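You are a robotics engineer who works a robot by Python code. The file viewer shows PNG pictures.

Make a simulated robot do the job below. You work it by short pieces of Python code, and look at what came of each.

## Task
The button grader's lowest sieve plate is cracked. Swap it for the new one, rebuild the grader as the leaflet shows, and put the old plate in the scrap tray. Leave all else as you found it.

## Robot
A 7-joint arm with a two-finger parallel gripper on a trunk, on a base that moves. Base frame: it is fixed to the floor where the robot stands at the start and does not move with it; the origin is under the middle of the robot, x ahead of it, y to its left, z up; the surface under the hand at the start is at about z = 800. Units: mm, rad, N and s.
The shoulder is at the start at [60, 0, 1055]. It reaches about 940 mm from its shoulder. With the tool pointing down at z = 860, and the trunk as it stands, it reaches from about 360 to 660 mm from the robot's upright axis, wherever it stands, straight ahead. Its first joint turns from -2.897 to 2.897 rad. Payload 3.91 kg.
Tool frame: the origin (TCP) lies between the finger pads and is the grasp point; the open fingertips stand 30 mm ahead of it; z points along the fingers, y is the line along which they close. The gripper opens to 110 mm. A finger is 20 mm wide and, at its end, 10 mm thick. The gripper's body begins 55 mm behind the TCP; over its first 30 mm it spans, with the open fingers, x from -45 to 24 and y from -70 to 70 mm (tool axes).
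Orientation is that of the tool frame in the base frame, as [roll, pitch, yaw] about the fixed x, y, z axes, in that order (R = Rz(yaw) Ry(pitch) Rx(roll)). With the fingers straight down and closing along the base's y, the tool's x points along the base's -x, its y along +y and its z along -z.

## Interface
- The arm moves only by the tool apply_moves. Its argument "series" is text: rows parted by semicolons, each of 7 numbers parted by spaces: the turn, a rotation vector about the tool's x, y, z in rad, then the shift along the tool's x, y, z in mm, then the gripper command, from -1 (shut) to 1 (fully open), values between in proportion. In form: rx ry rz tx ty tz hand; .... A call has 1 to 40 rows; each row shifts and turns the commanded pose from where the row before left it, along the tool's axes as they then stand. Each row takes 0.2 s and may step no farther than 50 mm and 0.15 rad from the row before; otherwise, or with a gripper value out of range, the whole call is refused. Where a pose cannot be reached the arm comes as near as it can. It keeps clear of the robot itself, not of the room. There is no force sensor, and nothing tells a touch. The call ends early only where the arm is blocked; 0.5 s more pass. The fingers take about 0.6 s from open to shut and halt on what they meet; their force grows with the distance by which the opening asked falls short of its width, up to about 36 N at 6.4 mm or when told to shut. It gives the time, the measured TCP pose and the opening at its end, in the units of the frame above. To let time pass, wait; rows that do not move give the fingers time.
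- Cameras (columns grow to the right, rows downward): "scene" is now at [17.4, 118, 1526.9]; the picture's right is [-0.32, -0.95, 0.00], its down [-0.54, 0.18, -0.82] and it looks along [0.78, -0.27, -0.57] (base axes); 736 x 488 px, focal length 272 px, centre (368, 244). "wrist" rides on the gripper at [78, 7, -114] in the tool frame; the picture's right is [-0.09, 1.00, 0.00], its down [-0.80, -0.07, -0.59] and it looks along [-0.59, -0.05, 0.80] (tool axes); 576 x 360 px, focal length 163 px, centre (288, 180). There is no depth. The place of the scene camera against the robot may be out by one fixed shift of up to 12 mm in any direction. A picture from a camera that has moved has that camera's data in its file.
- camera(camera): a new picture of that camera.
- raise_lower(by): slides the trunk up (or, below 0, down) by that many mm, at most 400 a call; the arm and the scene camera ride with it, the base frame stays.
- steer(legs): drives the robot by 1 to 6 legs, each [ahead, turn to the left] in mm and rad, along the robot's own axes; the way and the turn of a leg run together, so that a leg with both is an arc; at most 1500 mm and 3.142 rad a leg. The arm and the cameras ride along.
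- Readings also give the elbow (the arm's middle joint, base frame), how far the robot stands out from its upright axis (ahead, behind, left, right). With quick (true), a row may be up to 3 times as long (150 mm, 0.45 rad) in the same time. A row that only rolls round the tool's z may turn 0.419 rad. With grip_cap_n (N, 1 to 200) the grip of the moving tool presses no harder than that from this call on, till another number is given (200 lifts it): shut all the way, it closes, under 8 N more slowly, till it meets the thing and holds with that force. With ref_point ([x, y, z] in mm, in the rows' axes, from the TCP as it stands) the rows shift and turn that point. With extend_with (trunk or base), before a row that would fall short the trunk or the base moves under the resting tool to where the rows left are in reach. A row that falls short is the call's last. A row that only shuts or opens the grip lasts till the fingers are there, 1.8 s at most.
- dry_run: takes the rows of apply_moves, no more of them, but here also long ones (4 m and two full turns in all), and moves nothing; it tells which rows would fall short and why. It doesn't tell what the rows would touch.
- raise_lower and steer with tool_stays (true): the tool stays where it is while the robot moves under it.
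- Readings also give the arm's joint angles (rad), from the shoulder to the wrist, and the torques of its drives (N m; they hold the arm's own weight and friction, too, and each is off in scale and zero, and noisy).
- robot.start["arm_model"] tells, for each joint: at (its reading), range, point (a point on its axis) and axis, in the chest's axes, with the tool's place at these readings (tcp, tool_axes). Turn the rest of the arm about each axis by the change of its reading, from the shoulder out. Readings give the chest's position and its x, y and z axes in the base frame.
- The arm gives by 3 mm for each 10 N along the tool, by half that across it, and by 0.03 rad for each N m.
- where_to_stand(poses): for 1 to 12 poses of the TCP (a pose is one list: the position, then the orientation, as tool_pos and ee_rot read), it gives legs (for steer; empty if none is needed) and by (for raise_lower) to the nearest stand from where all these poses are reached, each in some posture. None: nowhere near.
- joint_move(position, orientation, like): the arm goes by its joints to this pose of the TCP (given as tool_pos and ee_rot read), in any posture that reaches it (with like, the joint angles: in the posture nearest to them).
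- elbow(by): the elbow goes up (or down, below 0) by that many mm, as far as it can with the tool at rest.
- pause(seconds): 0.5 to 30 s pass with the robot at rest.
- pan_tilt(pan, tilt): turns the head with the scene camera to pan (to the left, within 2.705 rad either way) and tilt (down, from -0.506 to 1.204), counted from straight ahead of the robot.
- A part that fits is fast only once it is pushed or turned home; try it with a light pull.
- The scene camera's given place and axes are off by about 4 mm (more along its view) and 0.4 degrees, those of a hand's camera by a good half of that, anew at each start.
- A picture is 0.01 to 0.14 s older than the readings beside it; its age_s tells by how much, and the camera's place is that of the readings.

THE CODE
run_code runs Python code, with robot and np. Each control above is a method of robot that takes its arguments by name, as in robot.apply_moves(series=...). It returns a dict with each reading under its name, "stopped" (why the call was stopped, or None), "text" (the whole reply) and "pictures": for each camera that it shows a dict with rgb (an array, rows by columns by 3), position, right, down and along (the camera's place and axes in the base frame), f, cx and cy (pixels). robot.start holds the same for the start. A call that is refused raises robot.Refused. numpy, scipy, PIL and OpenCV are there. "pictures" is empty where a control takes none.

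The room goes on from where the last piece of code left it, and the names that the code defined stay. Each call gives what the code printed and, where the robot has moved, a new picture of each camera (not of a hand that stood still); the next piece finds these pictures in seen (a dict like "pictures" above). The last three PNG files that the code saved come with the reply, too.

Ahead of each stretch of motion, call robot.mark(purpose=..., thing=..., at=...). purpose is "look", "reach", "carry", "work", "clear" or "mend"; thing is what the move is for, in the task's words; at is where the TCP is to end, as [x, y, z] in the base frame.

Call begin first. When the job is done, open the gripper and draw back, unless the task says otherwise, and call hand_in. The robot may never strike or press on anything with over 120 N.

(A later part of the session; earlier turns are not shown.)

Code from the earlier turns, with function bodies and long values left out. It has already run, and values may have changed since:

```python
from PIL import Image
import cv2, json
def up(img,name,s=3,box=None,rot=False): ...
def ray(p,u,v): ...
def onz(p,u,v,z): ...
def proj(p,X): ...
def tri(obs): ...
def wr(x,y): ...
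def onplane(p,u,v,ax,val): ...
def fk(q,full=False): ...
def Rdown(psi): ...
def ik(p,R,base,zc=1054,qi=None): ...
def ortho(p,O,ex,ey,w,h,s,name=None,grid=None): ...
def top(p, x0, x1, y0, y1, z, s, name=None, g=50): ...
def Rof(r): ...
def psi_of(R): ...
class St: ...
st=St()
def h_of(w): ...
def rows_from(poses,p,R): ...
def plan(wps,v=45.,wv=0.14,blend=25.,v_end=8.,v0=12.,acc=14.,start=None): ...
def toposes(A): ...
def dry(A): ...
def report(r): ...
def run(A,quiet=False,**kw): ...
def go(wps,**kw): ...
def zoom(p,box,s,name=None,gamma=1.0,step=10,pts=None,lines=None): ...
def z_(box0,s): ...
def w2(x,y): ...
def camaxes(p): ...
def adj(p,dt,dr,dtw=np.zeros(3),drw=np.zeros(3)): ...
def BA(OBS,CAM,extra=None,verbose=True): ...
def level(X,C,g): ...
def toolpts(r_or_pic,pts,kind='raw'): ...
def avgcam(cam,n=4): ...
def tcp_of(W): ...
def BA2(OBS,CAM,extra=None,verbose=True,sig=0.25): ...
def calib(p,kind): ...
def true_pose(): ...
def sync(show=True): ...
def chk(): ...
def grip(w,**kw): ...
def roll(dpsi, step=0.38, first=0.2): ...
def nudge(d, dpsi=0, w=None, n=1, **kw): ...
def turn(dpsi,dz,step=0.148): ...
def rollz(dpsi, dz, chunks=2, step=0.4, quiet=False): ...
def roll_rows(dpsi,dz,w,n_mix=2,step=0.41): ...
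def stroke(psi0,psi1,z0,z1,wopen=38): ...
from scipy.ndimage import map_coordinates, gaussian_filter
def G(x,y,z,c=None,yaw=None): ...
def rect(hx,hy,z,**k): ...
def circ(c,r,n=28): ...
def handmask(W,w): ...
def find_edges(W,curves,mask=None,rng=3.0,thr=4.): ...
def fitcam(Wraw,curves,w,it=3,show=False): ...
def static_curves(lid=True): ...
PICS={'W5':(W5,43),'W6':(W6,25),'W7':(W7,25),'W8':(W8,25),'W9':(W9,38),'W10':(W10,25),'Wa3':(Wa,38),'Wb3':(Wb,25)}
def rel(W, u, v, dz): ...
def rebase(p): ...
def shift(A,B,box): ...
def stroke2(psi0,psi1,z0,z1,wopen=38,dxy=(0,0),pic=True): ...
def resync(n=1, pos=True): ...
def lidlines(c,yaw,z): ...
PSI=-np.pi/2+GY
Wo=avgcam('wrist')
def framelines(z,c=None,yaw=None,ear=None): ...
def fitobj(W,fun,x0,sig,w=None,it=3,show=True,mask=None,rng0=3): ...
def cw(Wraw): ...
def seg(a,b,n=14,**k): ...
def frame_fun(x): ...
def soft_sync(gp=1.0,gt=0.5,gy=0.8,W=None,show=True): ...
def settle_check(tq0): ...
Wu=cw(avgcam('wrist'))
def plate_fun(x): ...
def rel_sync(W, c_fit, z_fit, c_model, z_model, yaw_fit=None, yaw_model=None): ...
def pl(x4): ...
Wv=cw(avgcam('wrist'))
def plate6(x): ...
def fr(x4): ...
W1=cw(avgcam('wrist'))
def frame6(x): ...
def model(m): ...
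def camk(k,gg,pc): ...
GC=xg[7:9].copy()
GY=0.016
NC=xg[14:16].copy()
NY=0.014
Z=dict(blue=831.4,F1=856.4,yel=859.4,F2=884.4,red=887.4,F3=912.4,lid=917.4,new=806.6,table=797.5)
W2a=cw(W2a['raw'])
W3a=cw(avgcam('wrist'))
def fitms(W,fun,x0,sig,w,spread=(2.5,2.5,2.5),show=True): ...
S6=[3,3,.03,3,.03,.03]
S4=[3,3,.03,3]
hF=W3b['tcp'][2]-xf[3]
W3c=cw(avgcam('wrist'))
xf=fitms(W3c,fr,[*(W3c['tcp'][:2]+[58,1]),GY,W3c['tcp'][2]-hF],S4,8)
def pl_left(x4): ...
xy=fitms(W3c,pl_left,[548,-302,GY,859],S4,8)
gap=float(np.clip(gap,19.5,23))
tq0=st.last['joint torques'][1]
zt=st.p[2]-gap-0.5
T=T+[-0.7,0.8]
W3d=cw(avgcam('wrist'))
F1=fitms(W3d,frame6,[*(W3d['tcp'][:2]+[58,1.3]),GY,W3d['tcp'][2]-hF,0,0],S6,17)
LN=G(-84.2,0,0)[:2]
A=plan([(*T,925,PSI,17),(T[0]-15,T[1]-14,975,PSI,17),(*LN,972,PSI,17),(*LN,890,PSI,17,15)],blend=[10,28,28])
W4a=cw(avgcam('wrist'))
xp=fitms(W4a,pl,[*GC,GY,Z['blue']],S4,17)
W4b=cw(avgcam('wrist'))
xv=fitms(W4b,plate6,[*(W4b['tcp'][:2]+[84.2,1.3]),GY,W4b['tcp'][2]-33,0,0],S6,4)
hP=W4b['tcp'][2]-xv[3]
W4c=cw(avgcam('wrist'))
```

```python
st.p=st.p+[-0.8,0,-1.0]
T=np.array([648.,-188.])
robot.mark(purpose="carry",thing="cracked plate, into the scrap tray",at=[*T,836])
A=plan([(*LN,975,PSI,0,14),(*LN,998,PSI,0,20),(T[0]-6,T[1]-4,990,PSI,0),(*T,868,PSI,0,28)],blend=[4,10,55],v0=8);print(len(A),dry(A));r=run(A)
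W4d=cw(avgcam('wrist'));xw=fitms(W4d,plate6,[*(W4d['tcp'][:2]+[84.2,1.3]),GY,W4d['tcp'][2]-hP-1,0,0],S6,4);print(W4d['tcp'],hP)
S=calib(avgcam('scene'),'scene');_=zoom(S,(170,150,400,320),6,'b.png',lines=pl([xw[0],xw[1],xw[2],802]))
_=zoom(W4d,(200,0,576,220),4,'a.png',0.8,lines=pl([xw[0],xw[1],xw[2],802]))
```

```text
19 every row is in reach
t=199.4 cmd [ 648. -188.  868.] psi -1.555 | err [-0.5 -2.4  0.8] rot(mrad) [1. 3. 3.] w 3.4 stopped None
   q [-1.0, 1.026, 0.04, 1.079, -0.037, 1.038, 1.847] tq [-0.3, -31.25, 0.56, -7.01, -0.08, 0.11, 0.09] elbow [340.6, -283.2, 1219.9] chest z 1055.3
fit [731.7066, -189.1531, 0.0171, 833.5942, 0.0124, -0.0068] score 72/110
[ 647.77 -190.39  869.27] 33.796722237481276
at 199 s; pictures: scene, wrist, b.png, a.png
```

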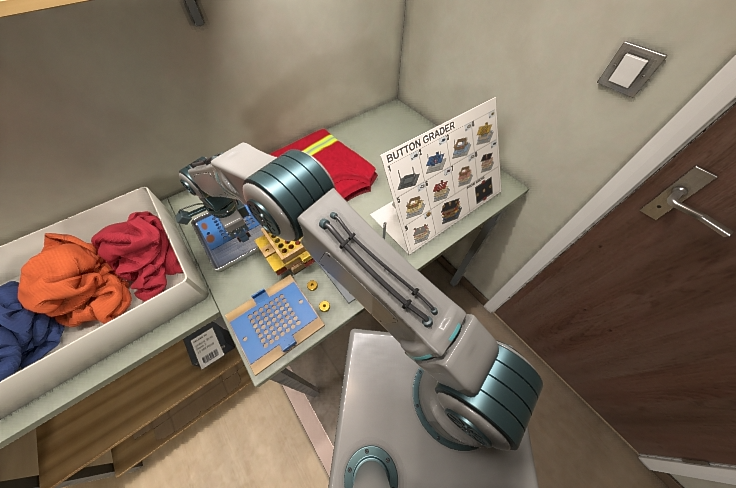

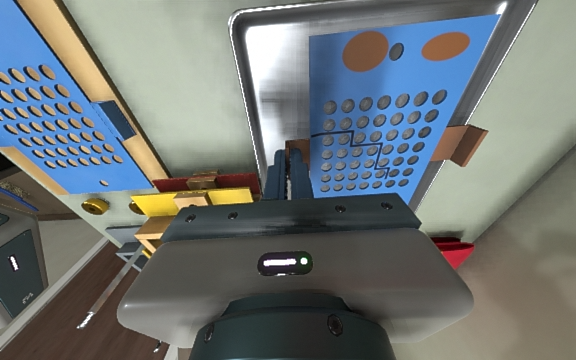

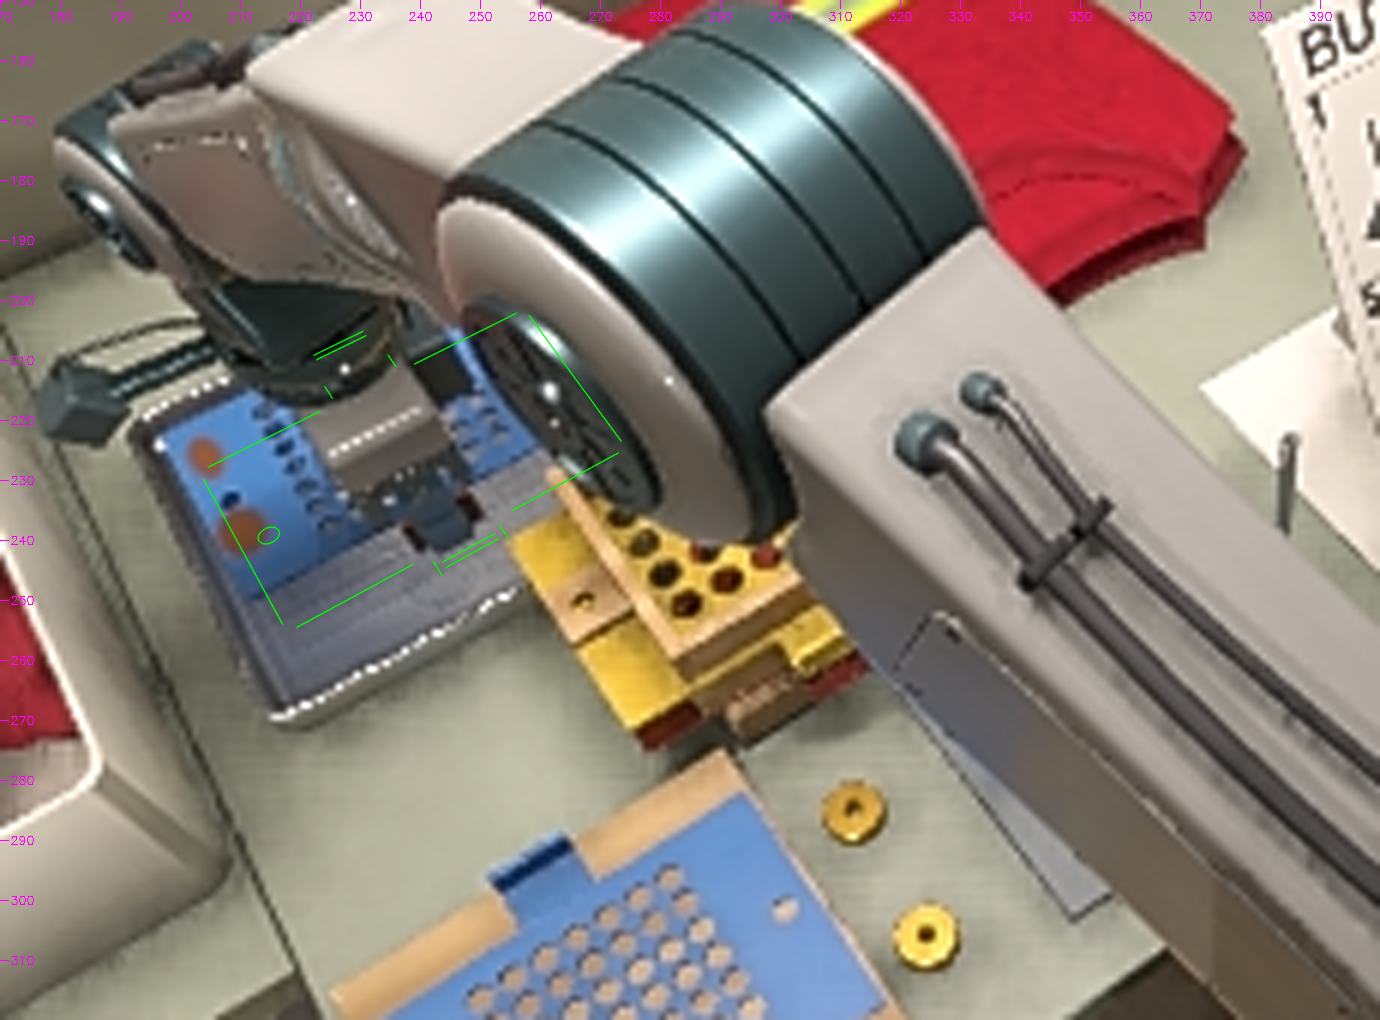

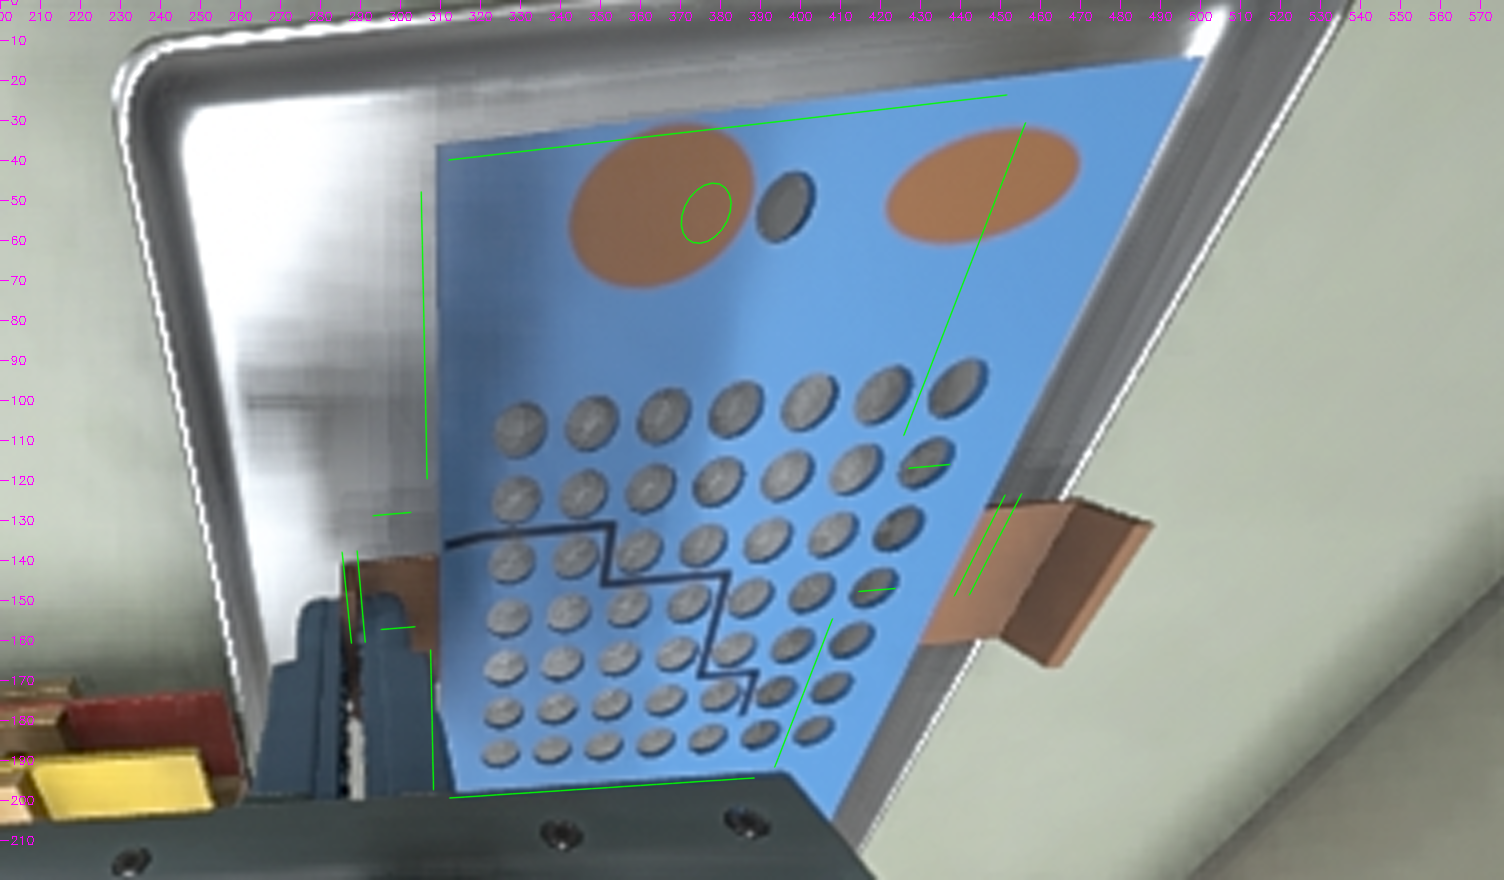

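```python
soft_sync(gp=0.7,W=W4d)
T=np.array([644.,-190.]);tq0=st.last['joint torques'][1]
go([(*T,850,PSI,0),(*T,837.0,PSI,0)],v=9,v0=6,v_end=3,blend=5);settle_check(tq0)
W4e=cw(avgcam('wrist'));xw=fitms(W4e,plate6,[*(W4e['tcp'][:2]+[84.2,1.3]),GY,W4e['tcp'][2]-hP-1,0,0],S6,4);print(W4e['tcp'],W4e['tcp'][2]-xw[3])
_=zoom(W4e,(200,0,576,220),4,'a.png',0.8)
```

```text
sync d [-0.36 -2.4   1.03] [1.4 2.5 2.2]
t=200.7 cmd [ 644. -190.  837.] psi -1.555 | err [1.8 0.9 1. ] rot(mrad) [1. 3. 3.] w 3.4 stopped None
   q [-1.005, 1.066, 0.037, 1.093, -0.035, 0.983, 1.85] tq [0.49, -30.98, 0.6, -6.57, -0.04, 0.04, 0.04] elbow [347.7, -278.0, 1204.8] chest z 1055.3
  dz 1.0 tq2 change 0.3
fit [729.8186, -187.6065, 0.0162, 802.9795, 0.0012, 0.0031] score 87/111
[ 645.87 -188.74  837.3 ] 34.31619315277385
at 201 s; pictures: scene, wrist, a.png
```

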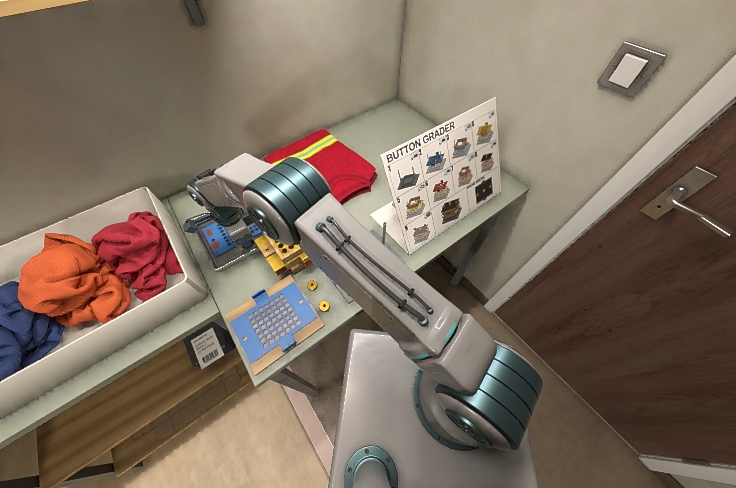

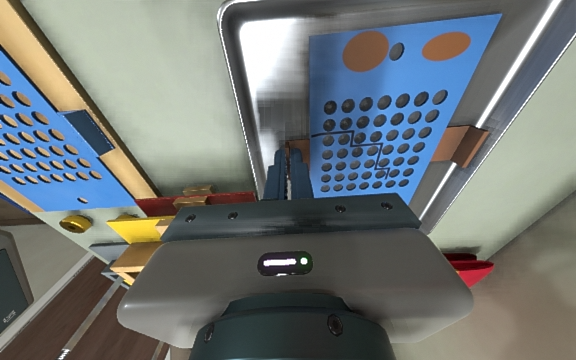

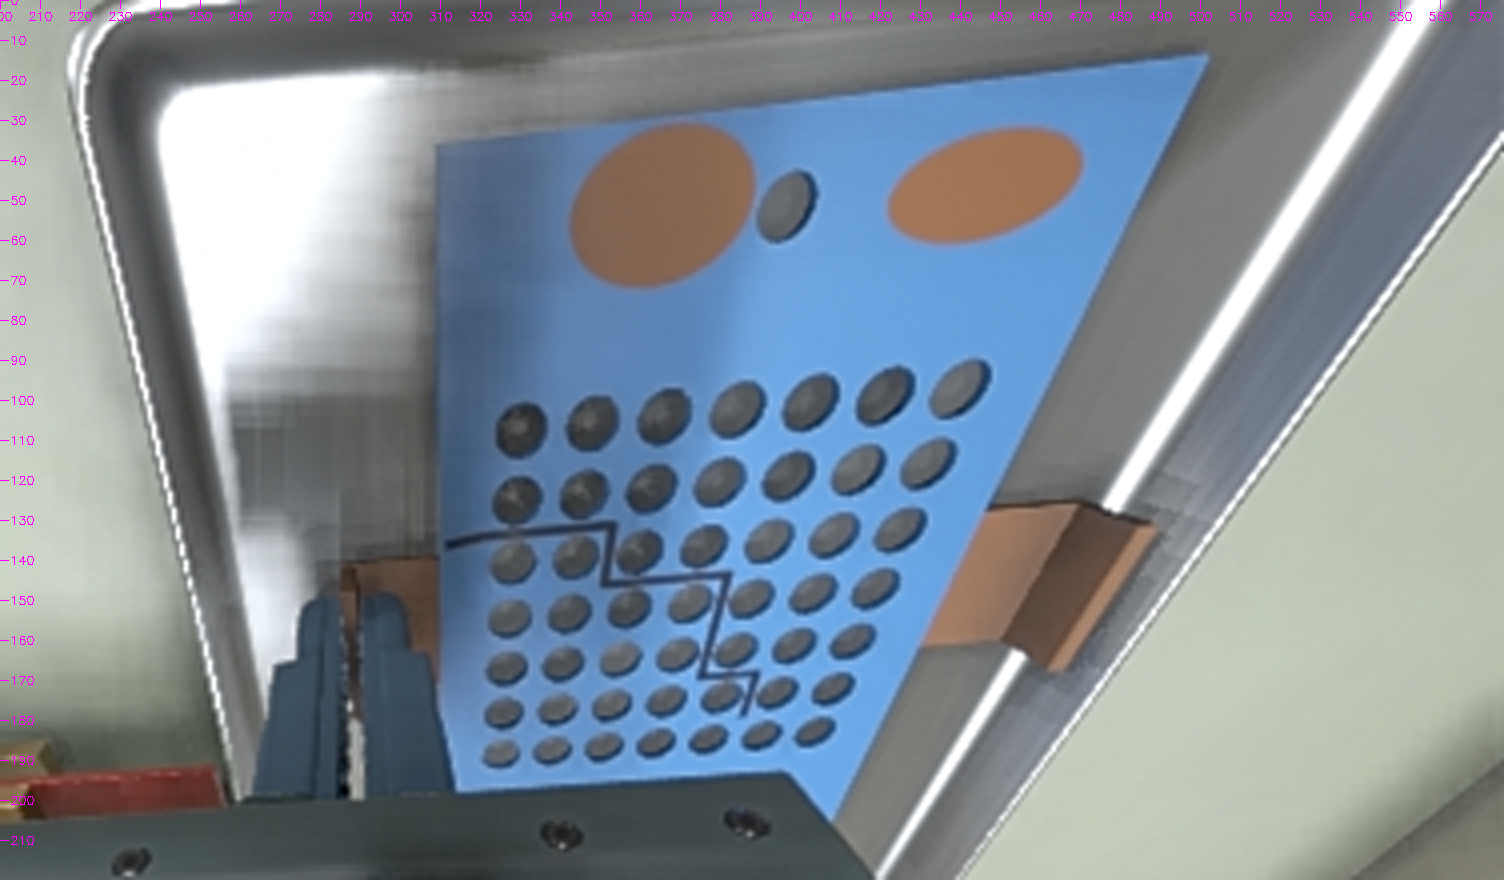

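```python
robot.mark(purpose="clear",thing="cracked plate",at=[*T,875])
grip(15)
soft_sync(gp=0.7)
NL=G(84.2,0,0,c=NC,yaw=NY)[:2];psn=-np.pi/2+NY
robot.mark(purpose="reach",thing="new blue plate, by its far lip",at=[*NL,840])
A=plan([(*T,862,PSI,15),(T[0]-12,T[1]+12,895,PSI,17),(*NL,895,psn,17),(*NL,864,psn,17,14)],blend=[10,20,20]);print(len(A),dry(A));r=run(A)
W5a=cw(avgcam('wrist'));xp=fitms(W5a,pl,[*NC,NY,Z['new']],S4,17);print(W5a['tcp'],psi_of(W5a['R']))
_=zoom(W5a,(80,20,400,220),5,'a.png',0.8,lines=pl(xp))
```

```text
grip -> 15.0 t 201.6 None
sync d [1.67 1.13 1.1 ] [2.2 0.5 1.9]
8 every row is in reach
t=203.7 cmd [ 477.34 -146.43  864.  ] psi -1.557 | err [-0.04  2.63  0.4 ] rot(mrad) [ 4. -8. -8.] w 17.6 stopped None
   q [-1.164, 0.698, 0.042, 1.78, -0.045, 0.656, 2.047] tq [0.27, -23.99, 0.73, -5.2, 0.0, 0.22, 0.03] elbow [258.3, -257.9, 1323.0] chest z 1054.8
fit [391.8049, -147.9109, 0.0146, 807.0871] score 97/126
[ 475.85 -144.17  863.48] -1.5629478412470572
at 204 s; pictures: scene, wrist, a.png
```

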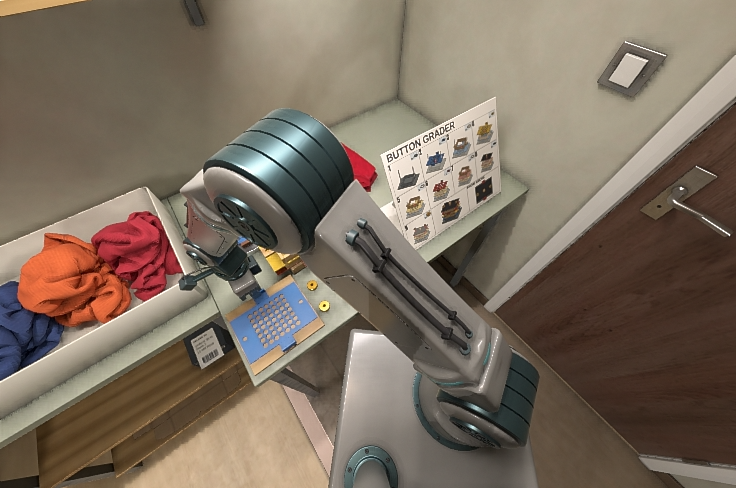

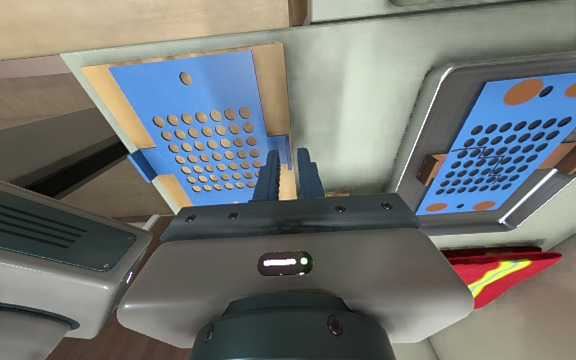

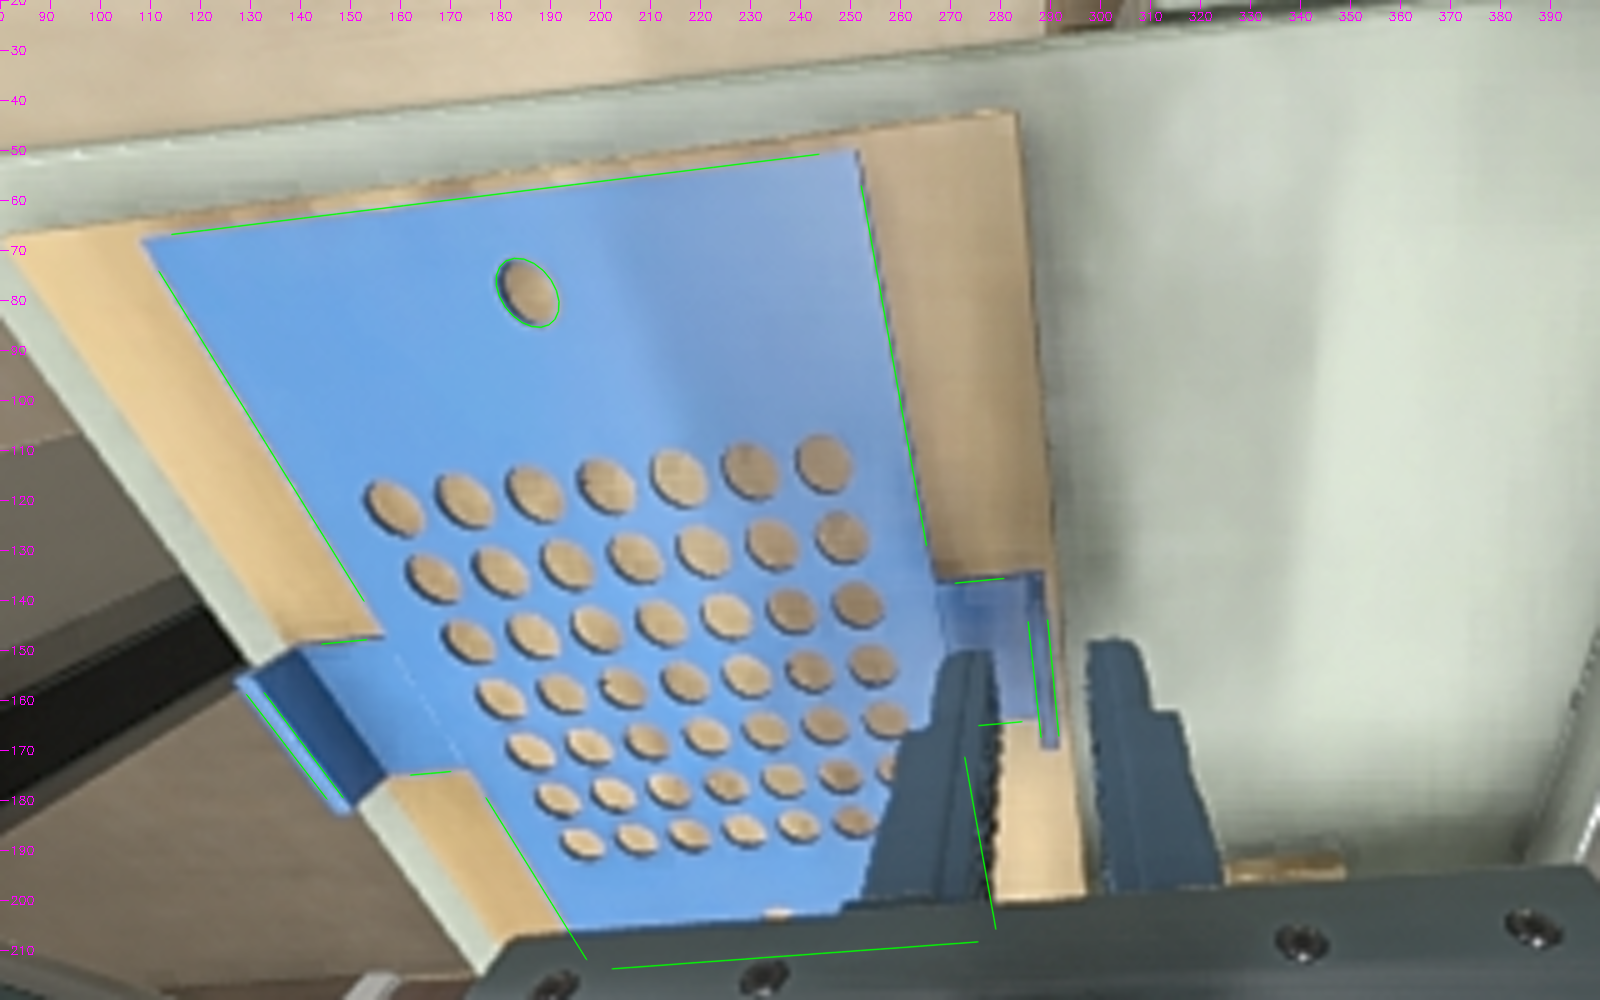

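```python
PICS['W5a']=(W5a['raw'],17)
soft_sync(gp=0,gt=0.5,gy=0.6,W=W5a)
rel_sync(W5a,xp[:2],xp[3],NC,Z['new'])
go([(*NL,852,psn,16),(*NL,839.3,psn,16)],v=12,v_end=4,blend=5)
grip(0)
def held_plate(W,h=33.5):
    x=fitms(W,plate6,[*(W['tcp'][:2]+[-84.2,-1.3]),psi_of(W['R'])+np.pi/2,W['tcp'][2]-h,0,0],S6,4,spread=(1,2.5,2))
    print('   tcp',W['tcp'],'yaw %.4f'%(psi_of(W['R'])+np.pi/2),'part-tcp',np.r_[x[:2],x[3]]-W['tcp']);return x
W5b=cw(avgcam('wrist'));xv=held_plate(W5b)
off=np.r_[xv[:2],xv[3]]-W5b['tcp']
soft_sync(gp=0.5,gt=0.5,gy=0.5,W=W5b)
T=GC-off[:2]
robot.mark(purpose="carry",thing="new blue plate, onto the rods",at=[*T,865])
A=plan([(*NL,870,psn,0,12),(NL[0]-4,NL[1]+2,992,PSI,0,35),(T[0],T[1],996,PSI,0),(*T,982,PSI,0,10)],blend=[4,22,8],v0=4,v_end=4);print(len(A),dry(A));r=run(A)
W5c=cw(avgcam('wrist'));xh=held_plate(W5c,34.5)
def base_fun(x):
    cx,cy,yaw,z=x;k=dict(c=(cx,cy),yaw=yaw);return rect(75,100,z,**k)+rect(62,62,z+25,**k)+rect(58,58,z+25,**k)
_=zoom(W5c,(60,20,400,215),5,'a.png',0.8,lines=base_fun([*GC,GY,803.5])+circ(G(0,78,931.8),3))
```

```text
sync d [-0.77  2.45 -0.06] [ 3.3 -6.1 -7. ]
rel_sync d [-0.15  2.56 -1.01]
t=204.9 cmd [ 477.34 -146.43  839.3 ] psi -1.557 | err [-0.84 -0.67  1.  ] rot(mrad) [-5.  1.  2.] w 16.3 stopped None
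   q [-1.164, 0.744, 0.038, 1.778, -0.049, 0.621, 2.039] tq [0.31, -21.92, 0.59, -4.34, 0.0, -0.05, 0.03] elbow [267.6, -252.3, 1307.8] chest z 1054.9
grip -> 3.2 t 205.5 None
fit [392.167, -148.1376, 0.0135, 806.0131, -0.0026, 0.0076] score 82/106
   tcp [ 476.77 -147.15  840.74] yaw 0.0160 part-tcp [-84.61  -0.99 -34.73]
sync d [-0.65 -0.64  1.32] [-5.3 -0.4  2.1]
15 every row is in reach
t=209.0 cmd [ 476.93 -421.49  982.  ] psi -1.555 | err [ 1.17 -0.41 -0.1 ] rot(mrad) [-0.  4.  3.] w 3.3 stopped None
   q [-0.675, 0.408, -0.049, 1.881, 0.026, 0.857, 1.419] tq [0.4, -20.48, 0.12, -5.82, -0.03, 0.16, 0.04] elbow [192.9, -385.0, 1385.2] chest z 1054.8
fit [393.8451, -422.5886, 0.0153, 947.3199, 0.0046, 0.0052] score 87/105
   tcp [ 478.17 -421.58  981.77] yaw 0.0164 part-tcp [-84.33  -1.01 -34.45]
at 209 s; pictures: scene, wrist, a.png
```

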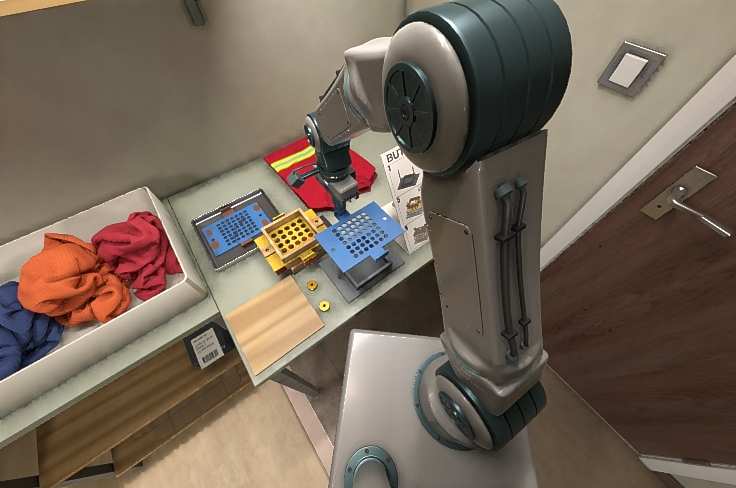

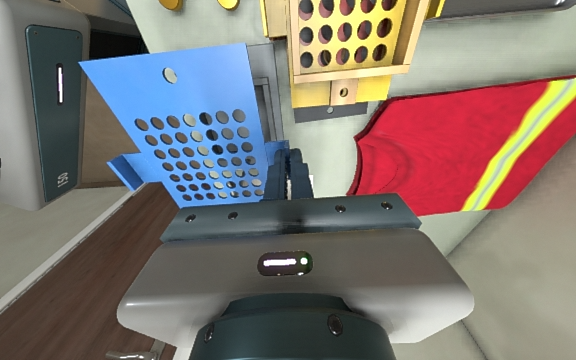

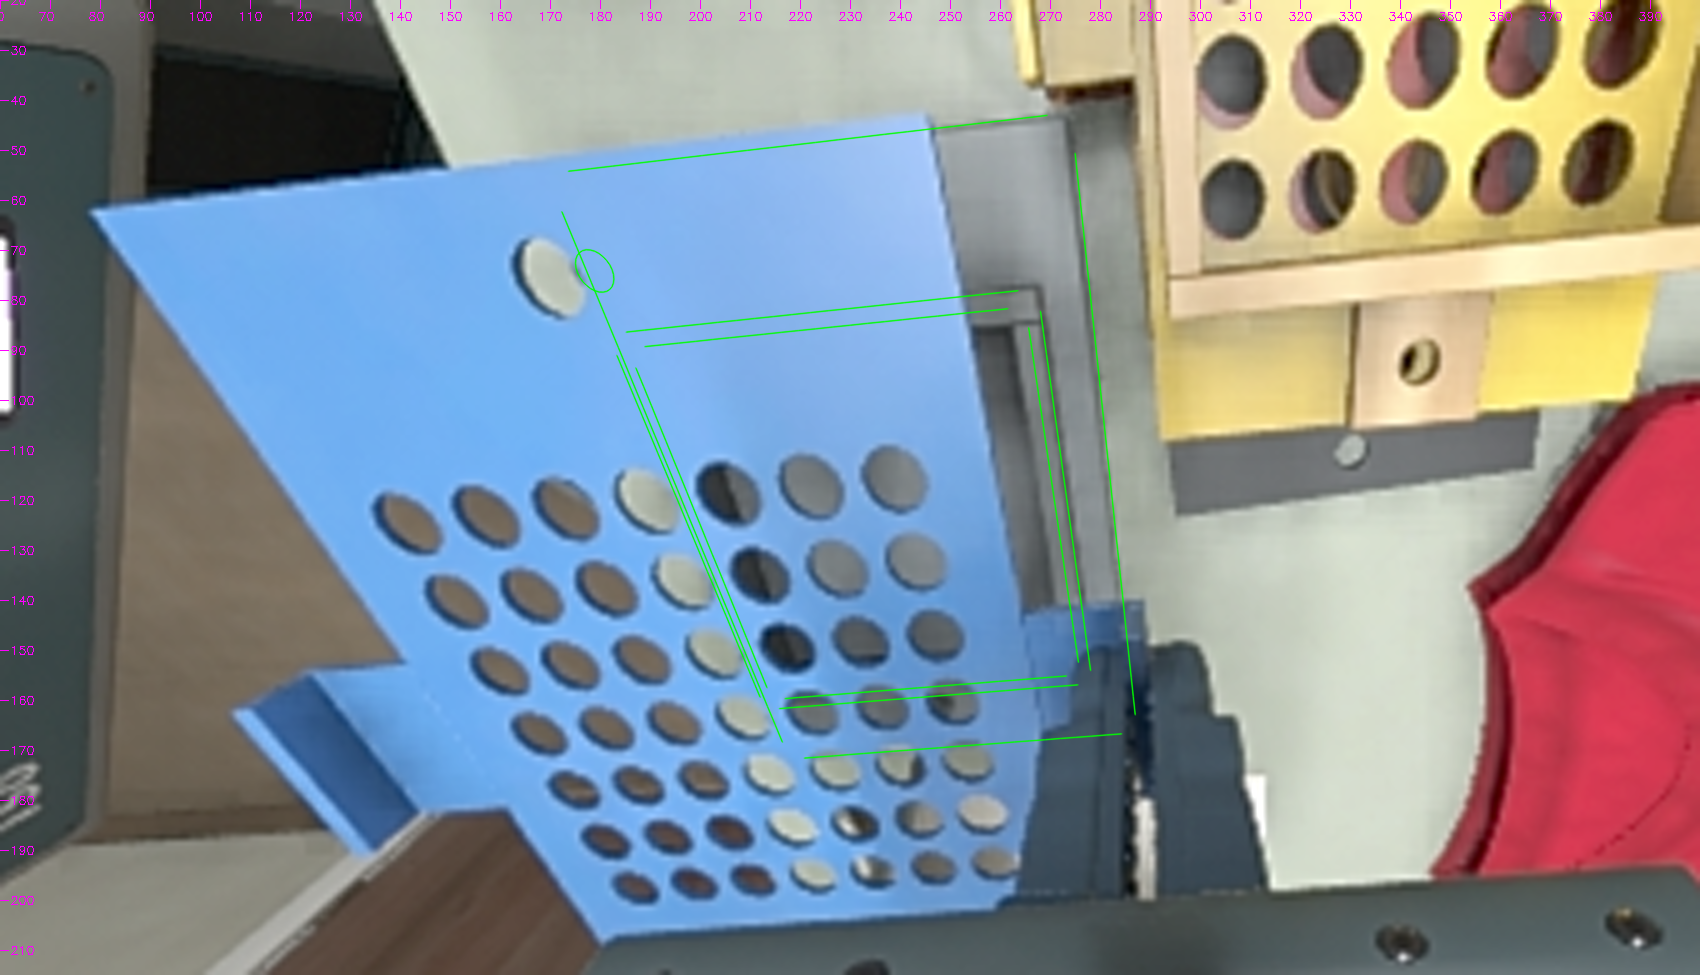

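```python
def base_far(x):
    cx,cy,yaw,z=x;k=dict(c=(cx,cy),yaw=yaw)
    return [seg((75,98,z),(75,-30,z),24,**k),seg((48,100,z),(74,100,z),8,**k),seg((62,60,z+25),(62,-20,z+25),16,**k),seg((54,52,z+25),(54,-20,z+25),14,**k),seg((44,54,z+25),(54,54,z+25),4,**k),seg((44,62,z+25),(62,62,z+25),5,**k)]
xb=fitobj(W5c,base_far,[*GC,GY,803.5],[2,2,.01,0.7],4)
d=xb[:2]-xh[:2];print('need',d,'yaw',xb[2]-xh[2])
soft_sync(gp=0,gt=0.3,gy=0,W=W5c,show=False)
zt=st.p[2]-(xh[3]-938.3)
go([(st.p[0]+d[0],st.p[1]+d[1],zt,st.psi,0)],v=4,v0=3,v_end=3)
W5d=cw(avgcam('wrist',6));xh=held_plate(W5d,34.5);xb=fitobj(W5d,base_far,[*GC,GY,803.5],[2,2,.01,0.7],4)
print('need',xb[:2]-xh[:2],'yaw',xb[2]-xh[2])
def holeview(W,xh,zrod=931.8,s=24,half=18,name='a.png',thick=3):
    hc=G(0,78,xh[3]+78*(xh[4] if len(xh)>4 else 0),c=xh[:2],yaw=xh[2]);u,v=proj(W,hc).astype(int)
    box=(u-half,v-half,u+half,v+half)
    a=zoom(W,box,s,None,0.8,step=5);b=zoom(W,box,s,None,0.8,step=5,lines=circ(hc,5.2)+circ([hc[0],hc[1],zrod],3))
    Image.fromarray(np.hstack([a,b])).save(name);return hc,box
hc,box=holeview(W5d,xh)
```

```text
fit [392.5311, -422.586, 0.0193, 803.6024] n 71 med 0.25
need [-1.31  0.  ] yaw 0.004038492993548784
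t=209.9 cmd [ 475.62 -421.48  972.98] psi -1.555 | err [ 2.58 -0.92 -0.48] rot(mrad) [2. 4. 3.] w 3.3 stopped None
   q [-0.672, 0.421, -0.049, 1.892, 0.028, 0.833, 1.415] tq [0.24, -19.62, 0.04, -6.07, 0.0, 0.38, 0.05] elbow [197.2, -388.3, 1386.7] chest z 1054.8
fit [393.6355, -423.2019, 0.0146, 939.7237, 0.0048, 0.0024] score 85/106
   tcp [ 477.86 -422.18  973.97] yaw 0.0159 part-tcp [-84.22  -1.02 -34.24]
fit [392.9329, -423.4919, 0.0395, 803.4177] n 71 med 0.31
need [-0.7  -0.29] yaw 0.024960255587483313
at 210 s; pictures: scene, wrist, a.png
```

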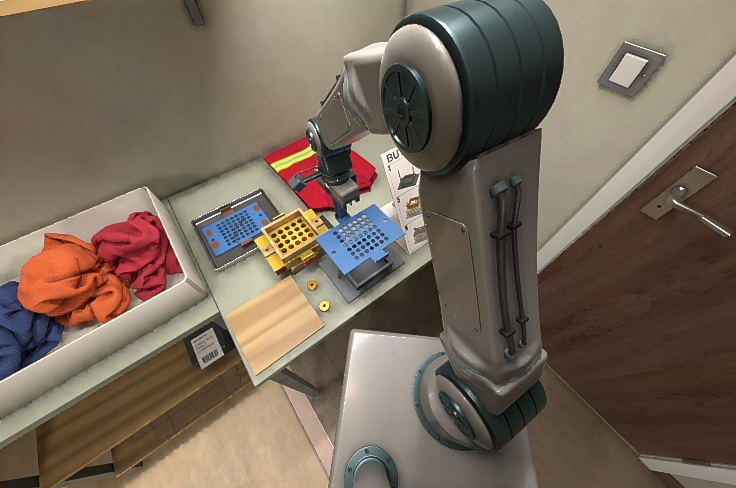

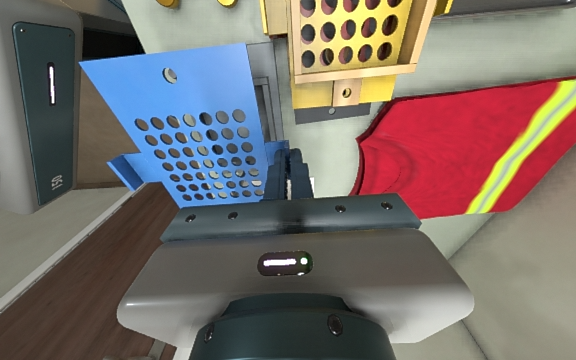

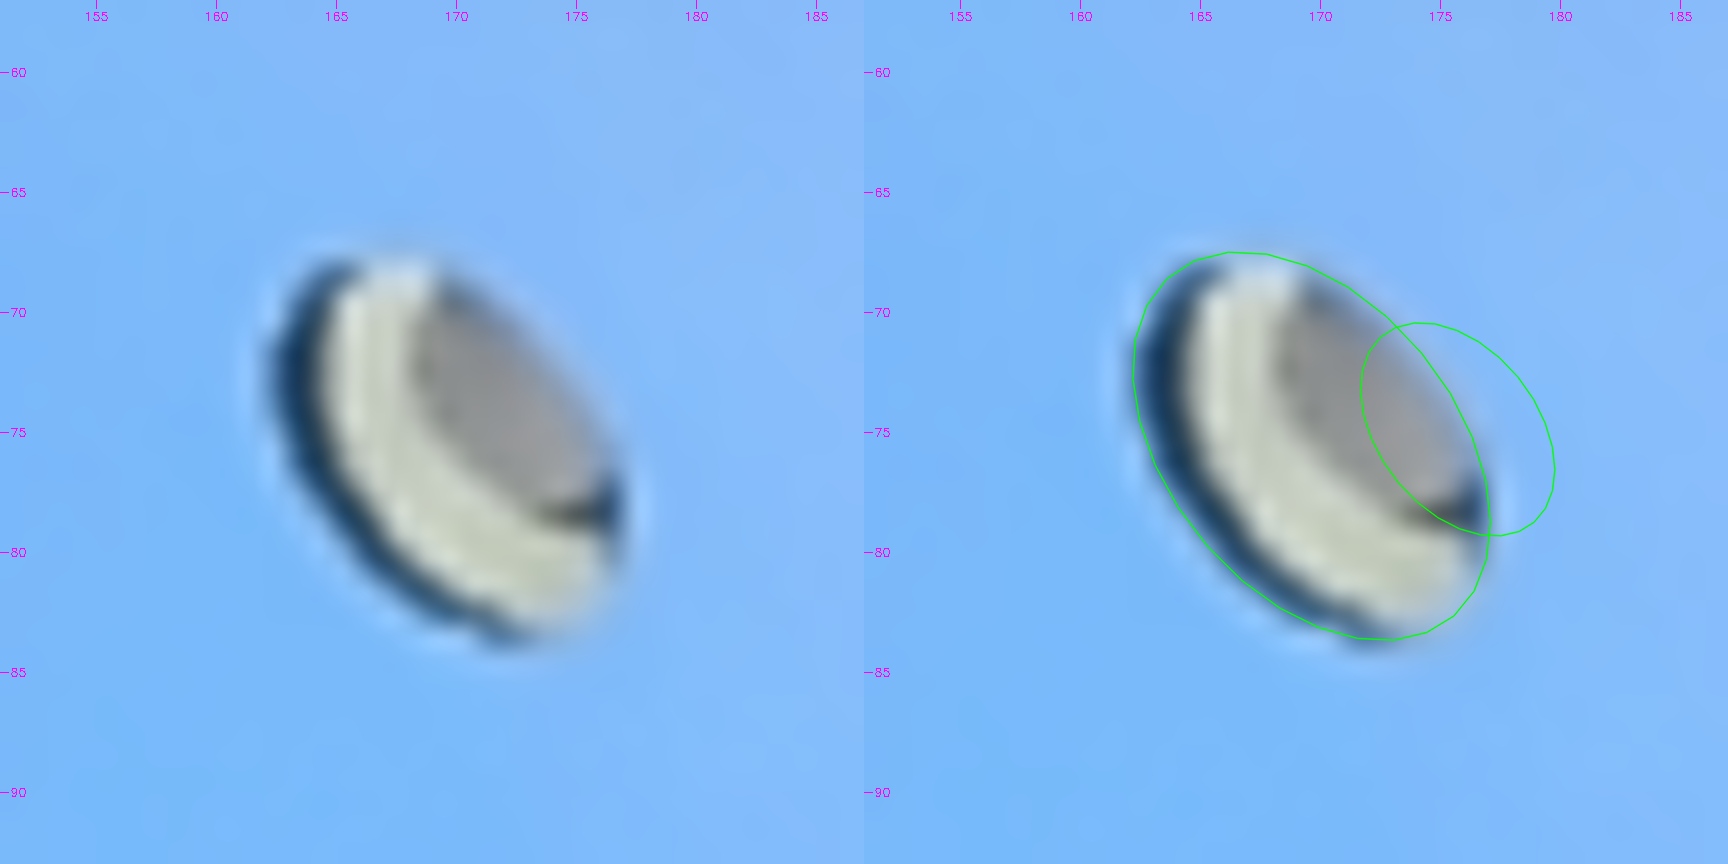

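```python
for W in (W5c,W5d):
    xx=fitms(W,frame6,F1,S6,4);print('   F1-tcp',np.r_[xx[:2],xx[3]]-W['tcp'])
# rod top height and place, from pictures in which a part sat on the rods
def rod_fun(x): return circ(x,3.0,24)
for nm,W,fn,z,w in [('Wo',Wo,fr,Z['F3'],18),('Wu',Wu['raw'],pl,Z['red'],20),('Wv',Wv['raw'],pl,Z['red'],4),('W1',W1['raw'],fr,Z['F2'],17),('W2a',W2a['raw'],pl,Z['yel'],18),('W3a',W3a['raw'],fr,Z['F1'],17),('W4a',W4a['raw'],pl,Z['blue'],17)]:
    W=cw(W);xp_=fitobj(W,fn,[*GC,GY,z],S4,w,show=False)
    hc=G(0,78,0,c=xp_[:2],yaw=xp_[2])
    best=None
    for zz in (930.5,932,933.5):
        x_=fitobj(W,rod_fun,[hc[0],hc[1],zz+xp_[3]-z],[0.7,0.7,2],w,show=False,rng0=2)
        print(nm,'rod-hole',x_[:2]-hc[:2],'z %.2f'%(x_[2]-xp_[3]+z),end=' | ')
    print()
```

```text
fit [549.6121, -301.9424, 0.0228, 878.7522, 0.0451, -0.0971] score 55/83
   F1-tcp [  71.44  119.64 -103.02]
fit [550.4142, -301.6525, 0.0198, 881.107, 0.0394, -0.0799] score 58/80
   F1-tcp [ 72.56 120.53 -92.86]
Wo rod-hole [-0.04  0.03] z 932.71 | Wo rod-hole [-0.1   0.03] z 932.89 | Wo rod-hole [-0.32  0.02] z 933.50 | 
Wu rod-hole [-0.67  0.04] z 931.06 | Wu rod-hole [-0.26  0.06] z 931.65 | Wu rod-hole [-0.13  0.07] z 931.84 | 
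Wv rod-hole [0.24 0.45] z 930.05 | Wv rod-hole [-0.31  0.09] z 932.00 | Wv rod-hole [-0.12  0.11] z 932.20 | 
W1 rod-hole [-0.15  0.15] z 932.11 | W1 rod-hole [-0.28  0.15] z 932.38 | W1 rod-hole [-0.53  0.16] z 932.92 | 
W2a rod-hole [0.15 0.33] z 930.04 | W2a rod-hole [-0.22 -0.18] z 932.39 | W2a rod-hole [-0.06 -0.17] z 932.56 | 
W3a rod-hole [-0.36  0.04] z 932.81 | W3a rod-hole [-0.39  0.04] z 932.86 | W3a rod-hole [-0.55  0.05] z 933.09 | 
W4a rod-hole [-0.41 -0.41] z 931.45 | W4a rod-hole [-0.56 -0.41] z 931.59 | W4a rod-hole [-0.08  0.52] z 933.09 |
at 210 s; pictures: none, as the robot has not moved
```

```python
ZR=932.2
def rod_in_hole(W,hc,zpic,thick=3.,s=8,guess=(0,0),name='a.png'):
    """brute-force match of the rod end's outline (top face r=3) inside the hole; returns rod - hole"""
    top_=proj(W,circ(hc,4.7,40)[0]);bot=proj(W,circ([hc[0],hc[1],hc[2]-thick],4.7,40)[0])
    def inside(P,uv): return np.array([cv2.pointPolygonTest(P.astype(np.float32),(float(a),float(b)),False)>0 for a,b in uv])
    img=W['rgb'].astype(float).mean(2)
    best=[]
    for dx in np.arange(-4,4.01,0.2):
        for dy in np.arange(-4,4.01,0.2):
            c=[hc[0]+dx,hc[1]+dy,zpic]
            a=proj(W,circ(c,2.6,48)[0]);b=proj(W,circ(c,3.5,48)[0]);m=inside(top_,b)&inside(bot,b)&inside(top_,a)&inside(bot,a)
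            side=(np.array(circ([0,0,0],1,48)[0])[:,:2]@(hc[:2]-W['position'][:2]))>-0.25*np.linalg.norm(hc[:2]-W['position'][:2])
            m&=side
            if m.sum()<8: continue
            da=map_coordinates(img,[a[m,1]-.5,a[m,0]-.5],order=1)-map_coordinates(img,[b[m,1]-.5,b[m,0]-.5],order=1)
            best.append((np.abs(da).sum(),dx,dy))
    best.sort(reverse=True);_,dx,dy=best[0]
    u,v=proj(W,hc).astype(int);half=16;box=(u-half,v-half,u+half,v+half)
    a=zoom(W,box,24,None,0.8,step=5);b=zoom(W,box,24,None,0.8,step=5,lines=circ(hc,5.2)+circ([hc[0]+dx,hc[1]+dy,zpic],3))
    Image.fromarray(np.hstack([a,b])).save(name);print('rod-hole %.1f %.1f'%(dx,dy));return np.array([dx,dy])
d=rod_in_hole(W5d,hc,ZR+1.0)
```

```text
Traceback (most recent call last):
  File "code70", line 22, in <module>
    d=rod_in_hole(W5d,hc,ZR+1.0)
  File "code70", line 18, in rod_in_hole
    best.sort(reverse=True);_,dx,dy=best[0]
                                    ~~~~^^^
IndexError: list index out of range
at 210 s; pictures: none, as the robot has not moved
```

```python
def hole_of(xh,dz=0): return G(0,78,xh[3]+dz+78*xh[4],c=xh[:2],yaw=xh[2])
hc=hole_of(xh);d=rod_in_hole(W5d,hc,ZR+1.0)
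```

```text
rod-hole -1.4 1.2
at 210 s; pictures: a.png
```

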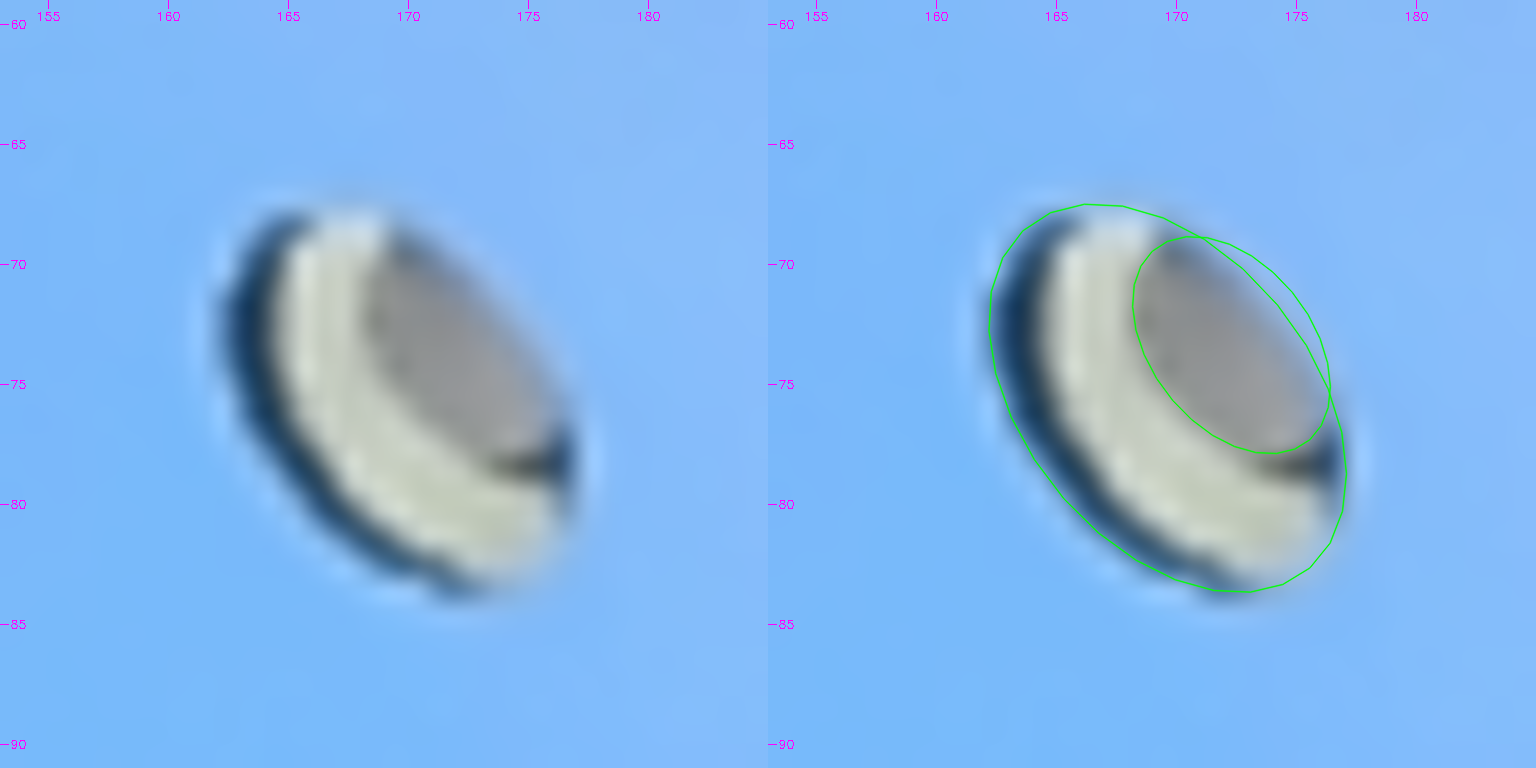

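```python
nudge([-1.4,1.1,-1.5],n=2)
W5e=cw(avgcam('wrist',6));xh=held_plate(W5e,34.3)
ztrue=np.mean([W5e['tcp'][2],st.last['tool_pos'][2],st.p[2]])
d=rod_in_hole(W5e,hole_of(xh),ZR+W5e['tcp'][2]-ztrue)
if np.linalg.norm(d)<1.1:
    go([(st.p[0]+d[0]*.7,st.p[1]+d[1]*.7,st.p[2]-13,st.psi,0)],v=2.5,v0=2,v_end=2.5)
    W5f=cw(avgcam('wrist'));xh=held_plate(W5f,34.3)
    S=calib(avgcam('scene'),'scene');_=zoom(S,(300,190,420,310),8,'b.png');_=zoom(W5f,(60,20,330,215),5,'c.png',0.8)
```

```text
t=210.6 cmd [ 474.22 -420.38  971.48] psi -1.555 | err [ 1.98 -1.12 -2.98] rot(mrad) [2. 4. 3.] w 3.3 stopped None
   q [-0.675, 0.419, -0.047, 1.904, 0.028, 0.82, 1.421] tq [-0.38, -20.46, 0.3, -5.76, -0.09, 0.24, 0.08] elbow [197.7, -383.9, 1383.5] chest z 1054.8
fit [391.6647, -421.0666, 0.0168, 934.6351, 0.0058, 0.0021] score 86/106
   tcp [ 475.88 -419.9   969.01] yaw 0.0179 part-tcp [-84.21  -1.16 -34.37]
rod-hole 1.4 -0.4
at 211 s; pictures: scene, wrist, a.png
```

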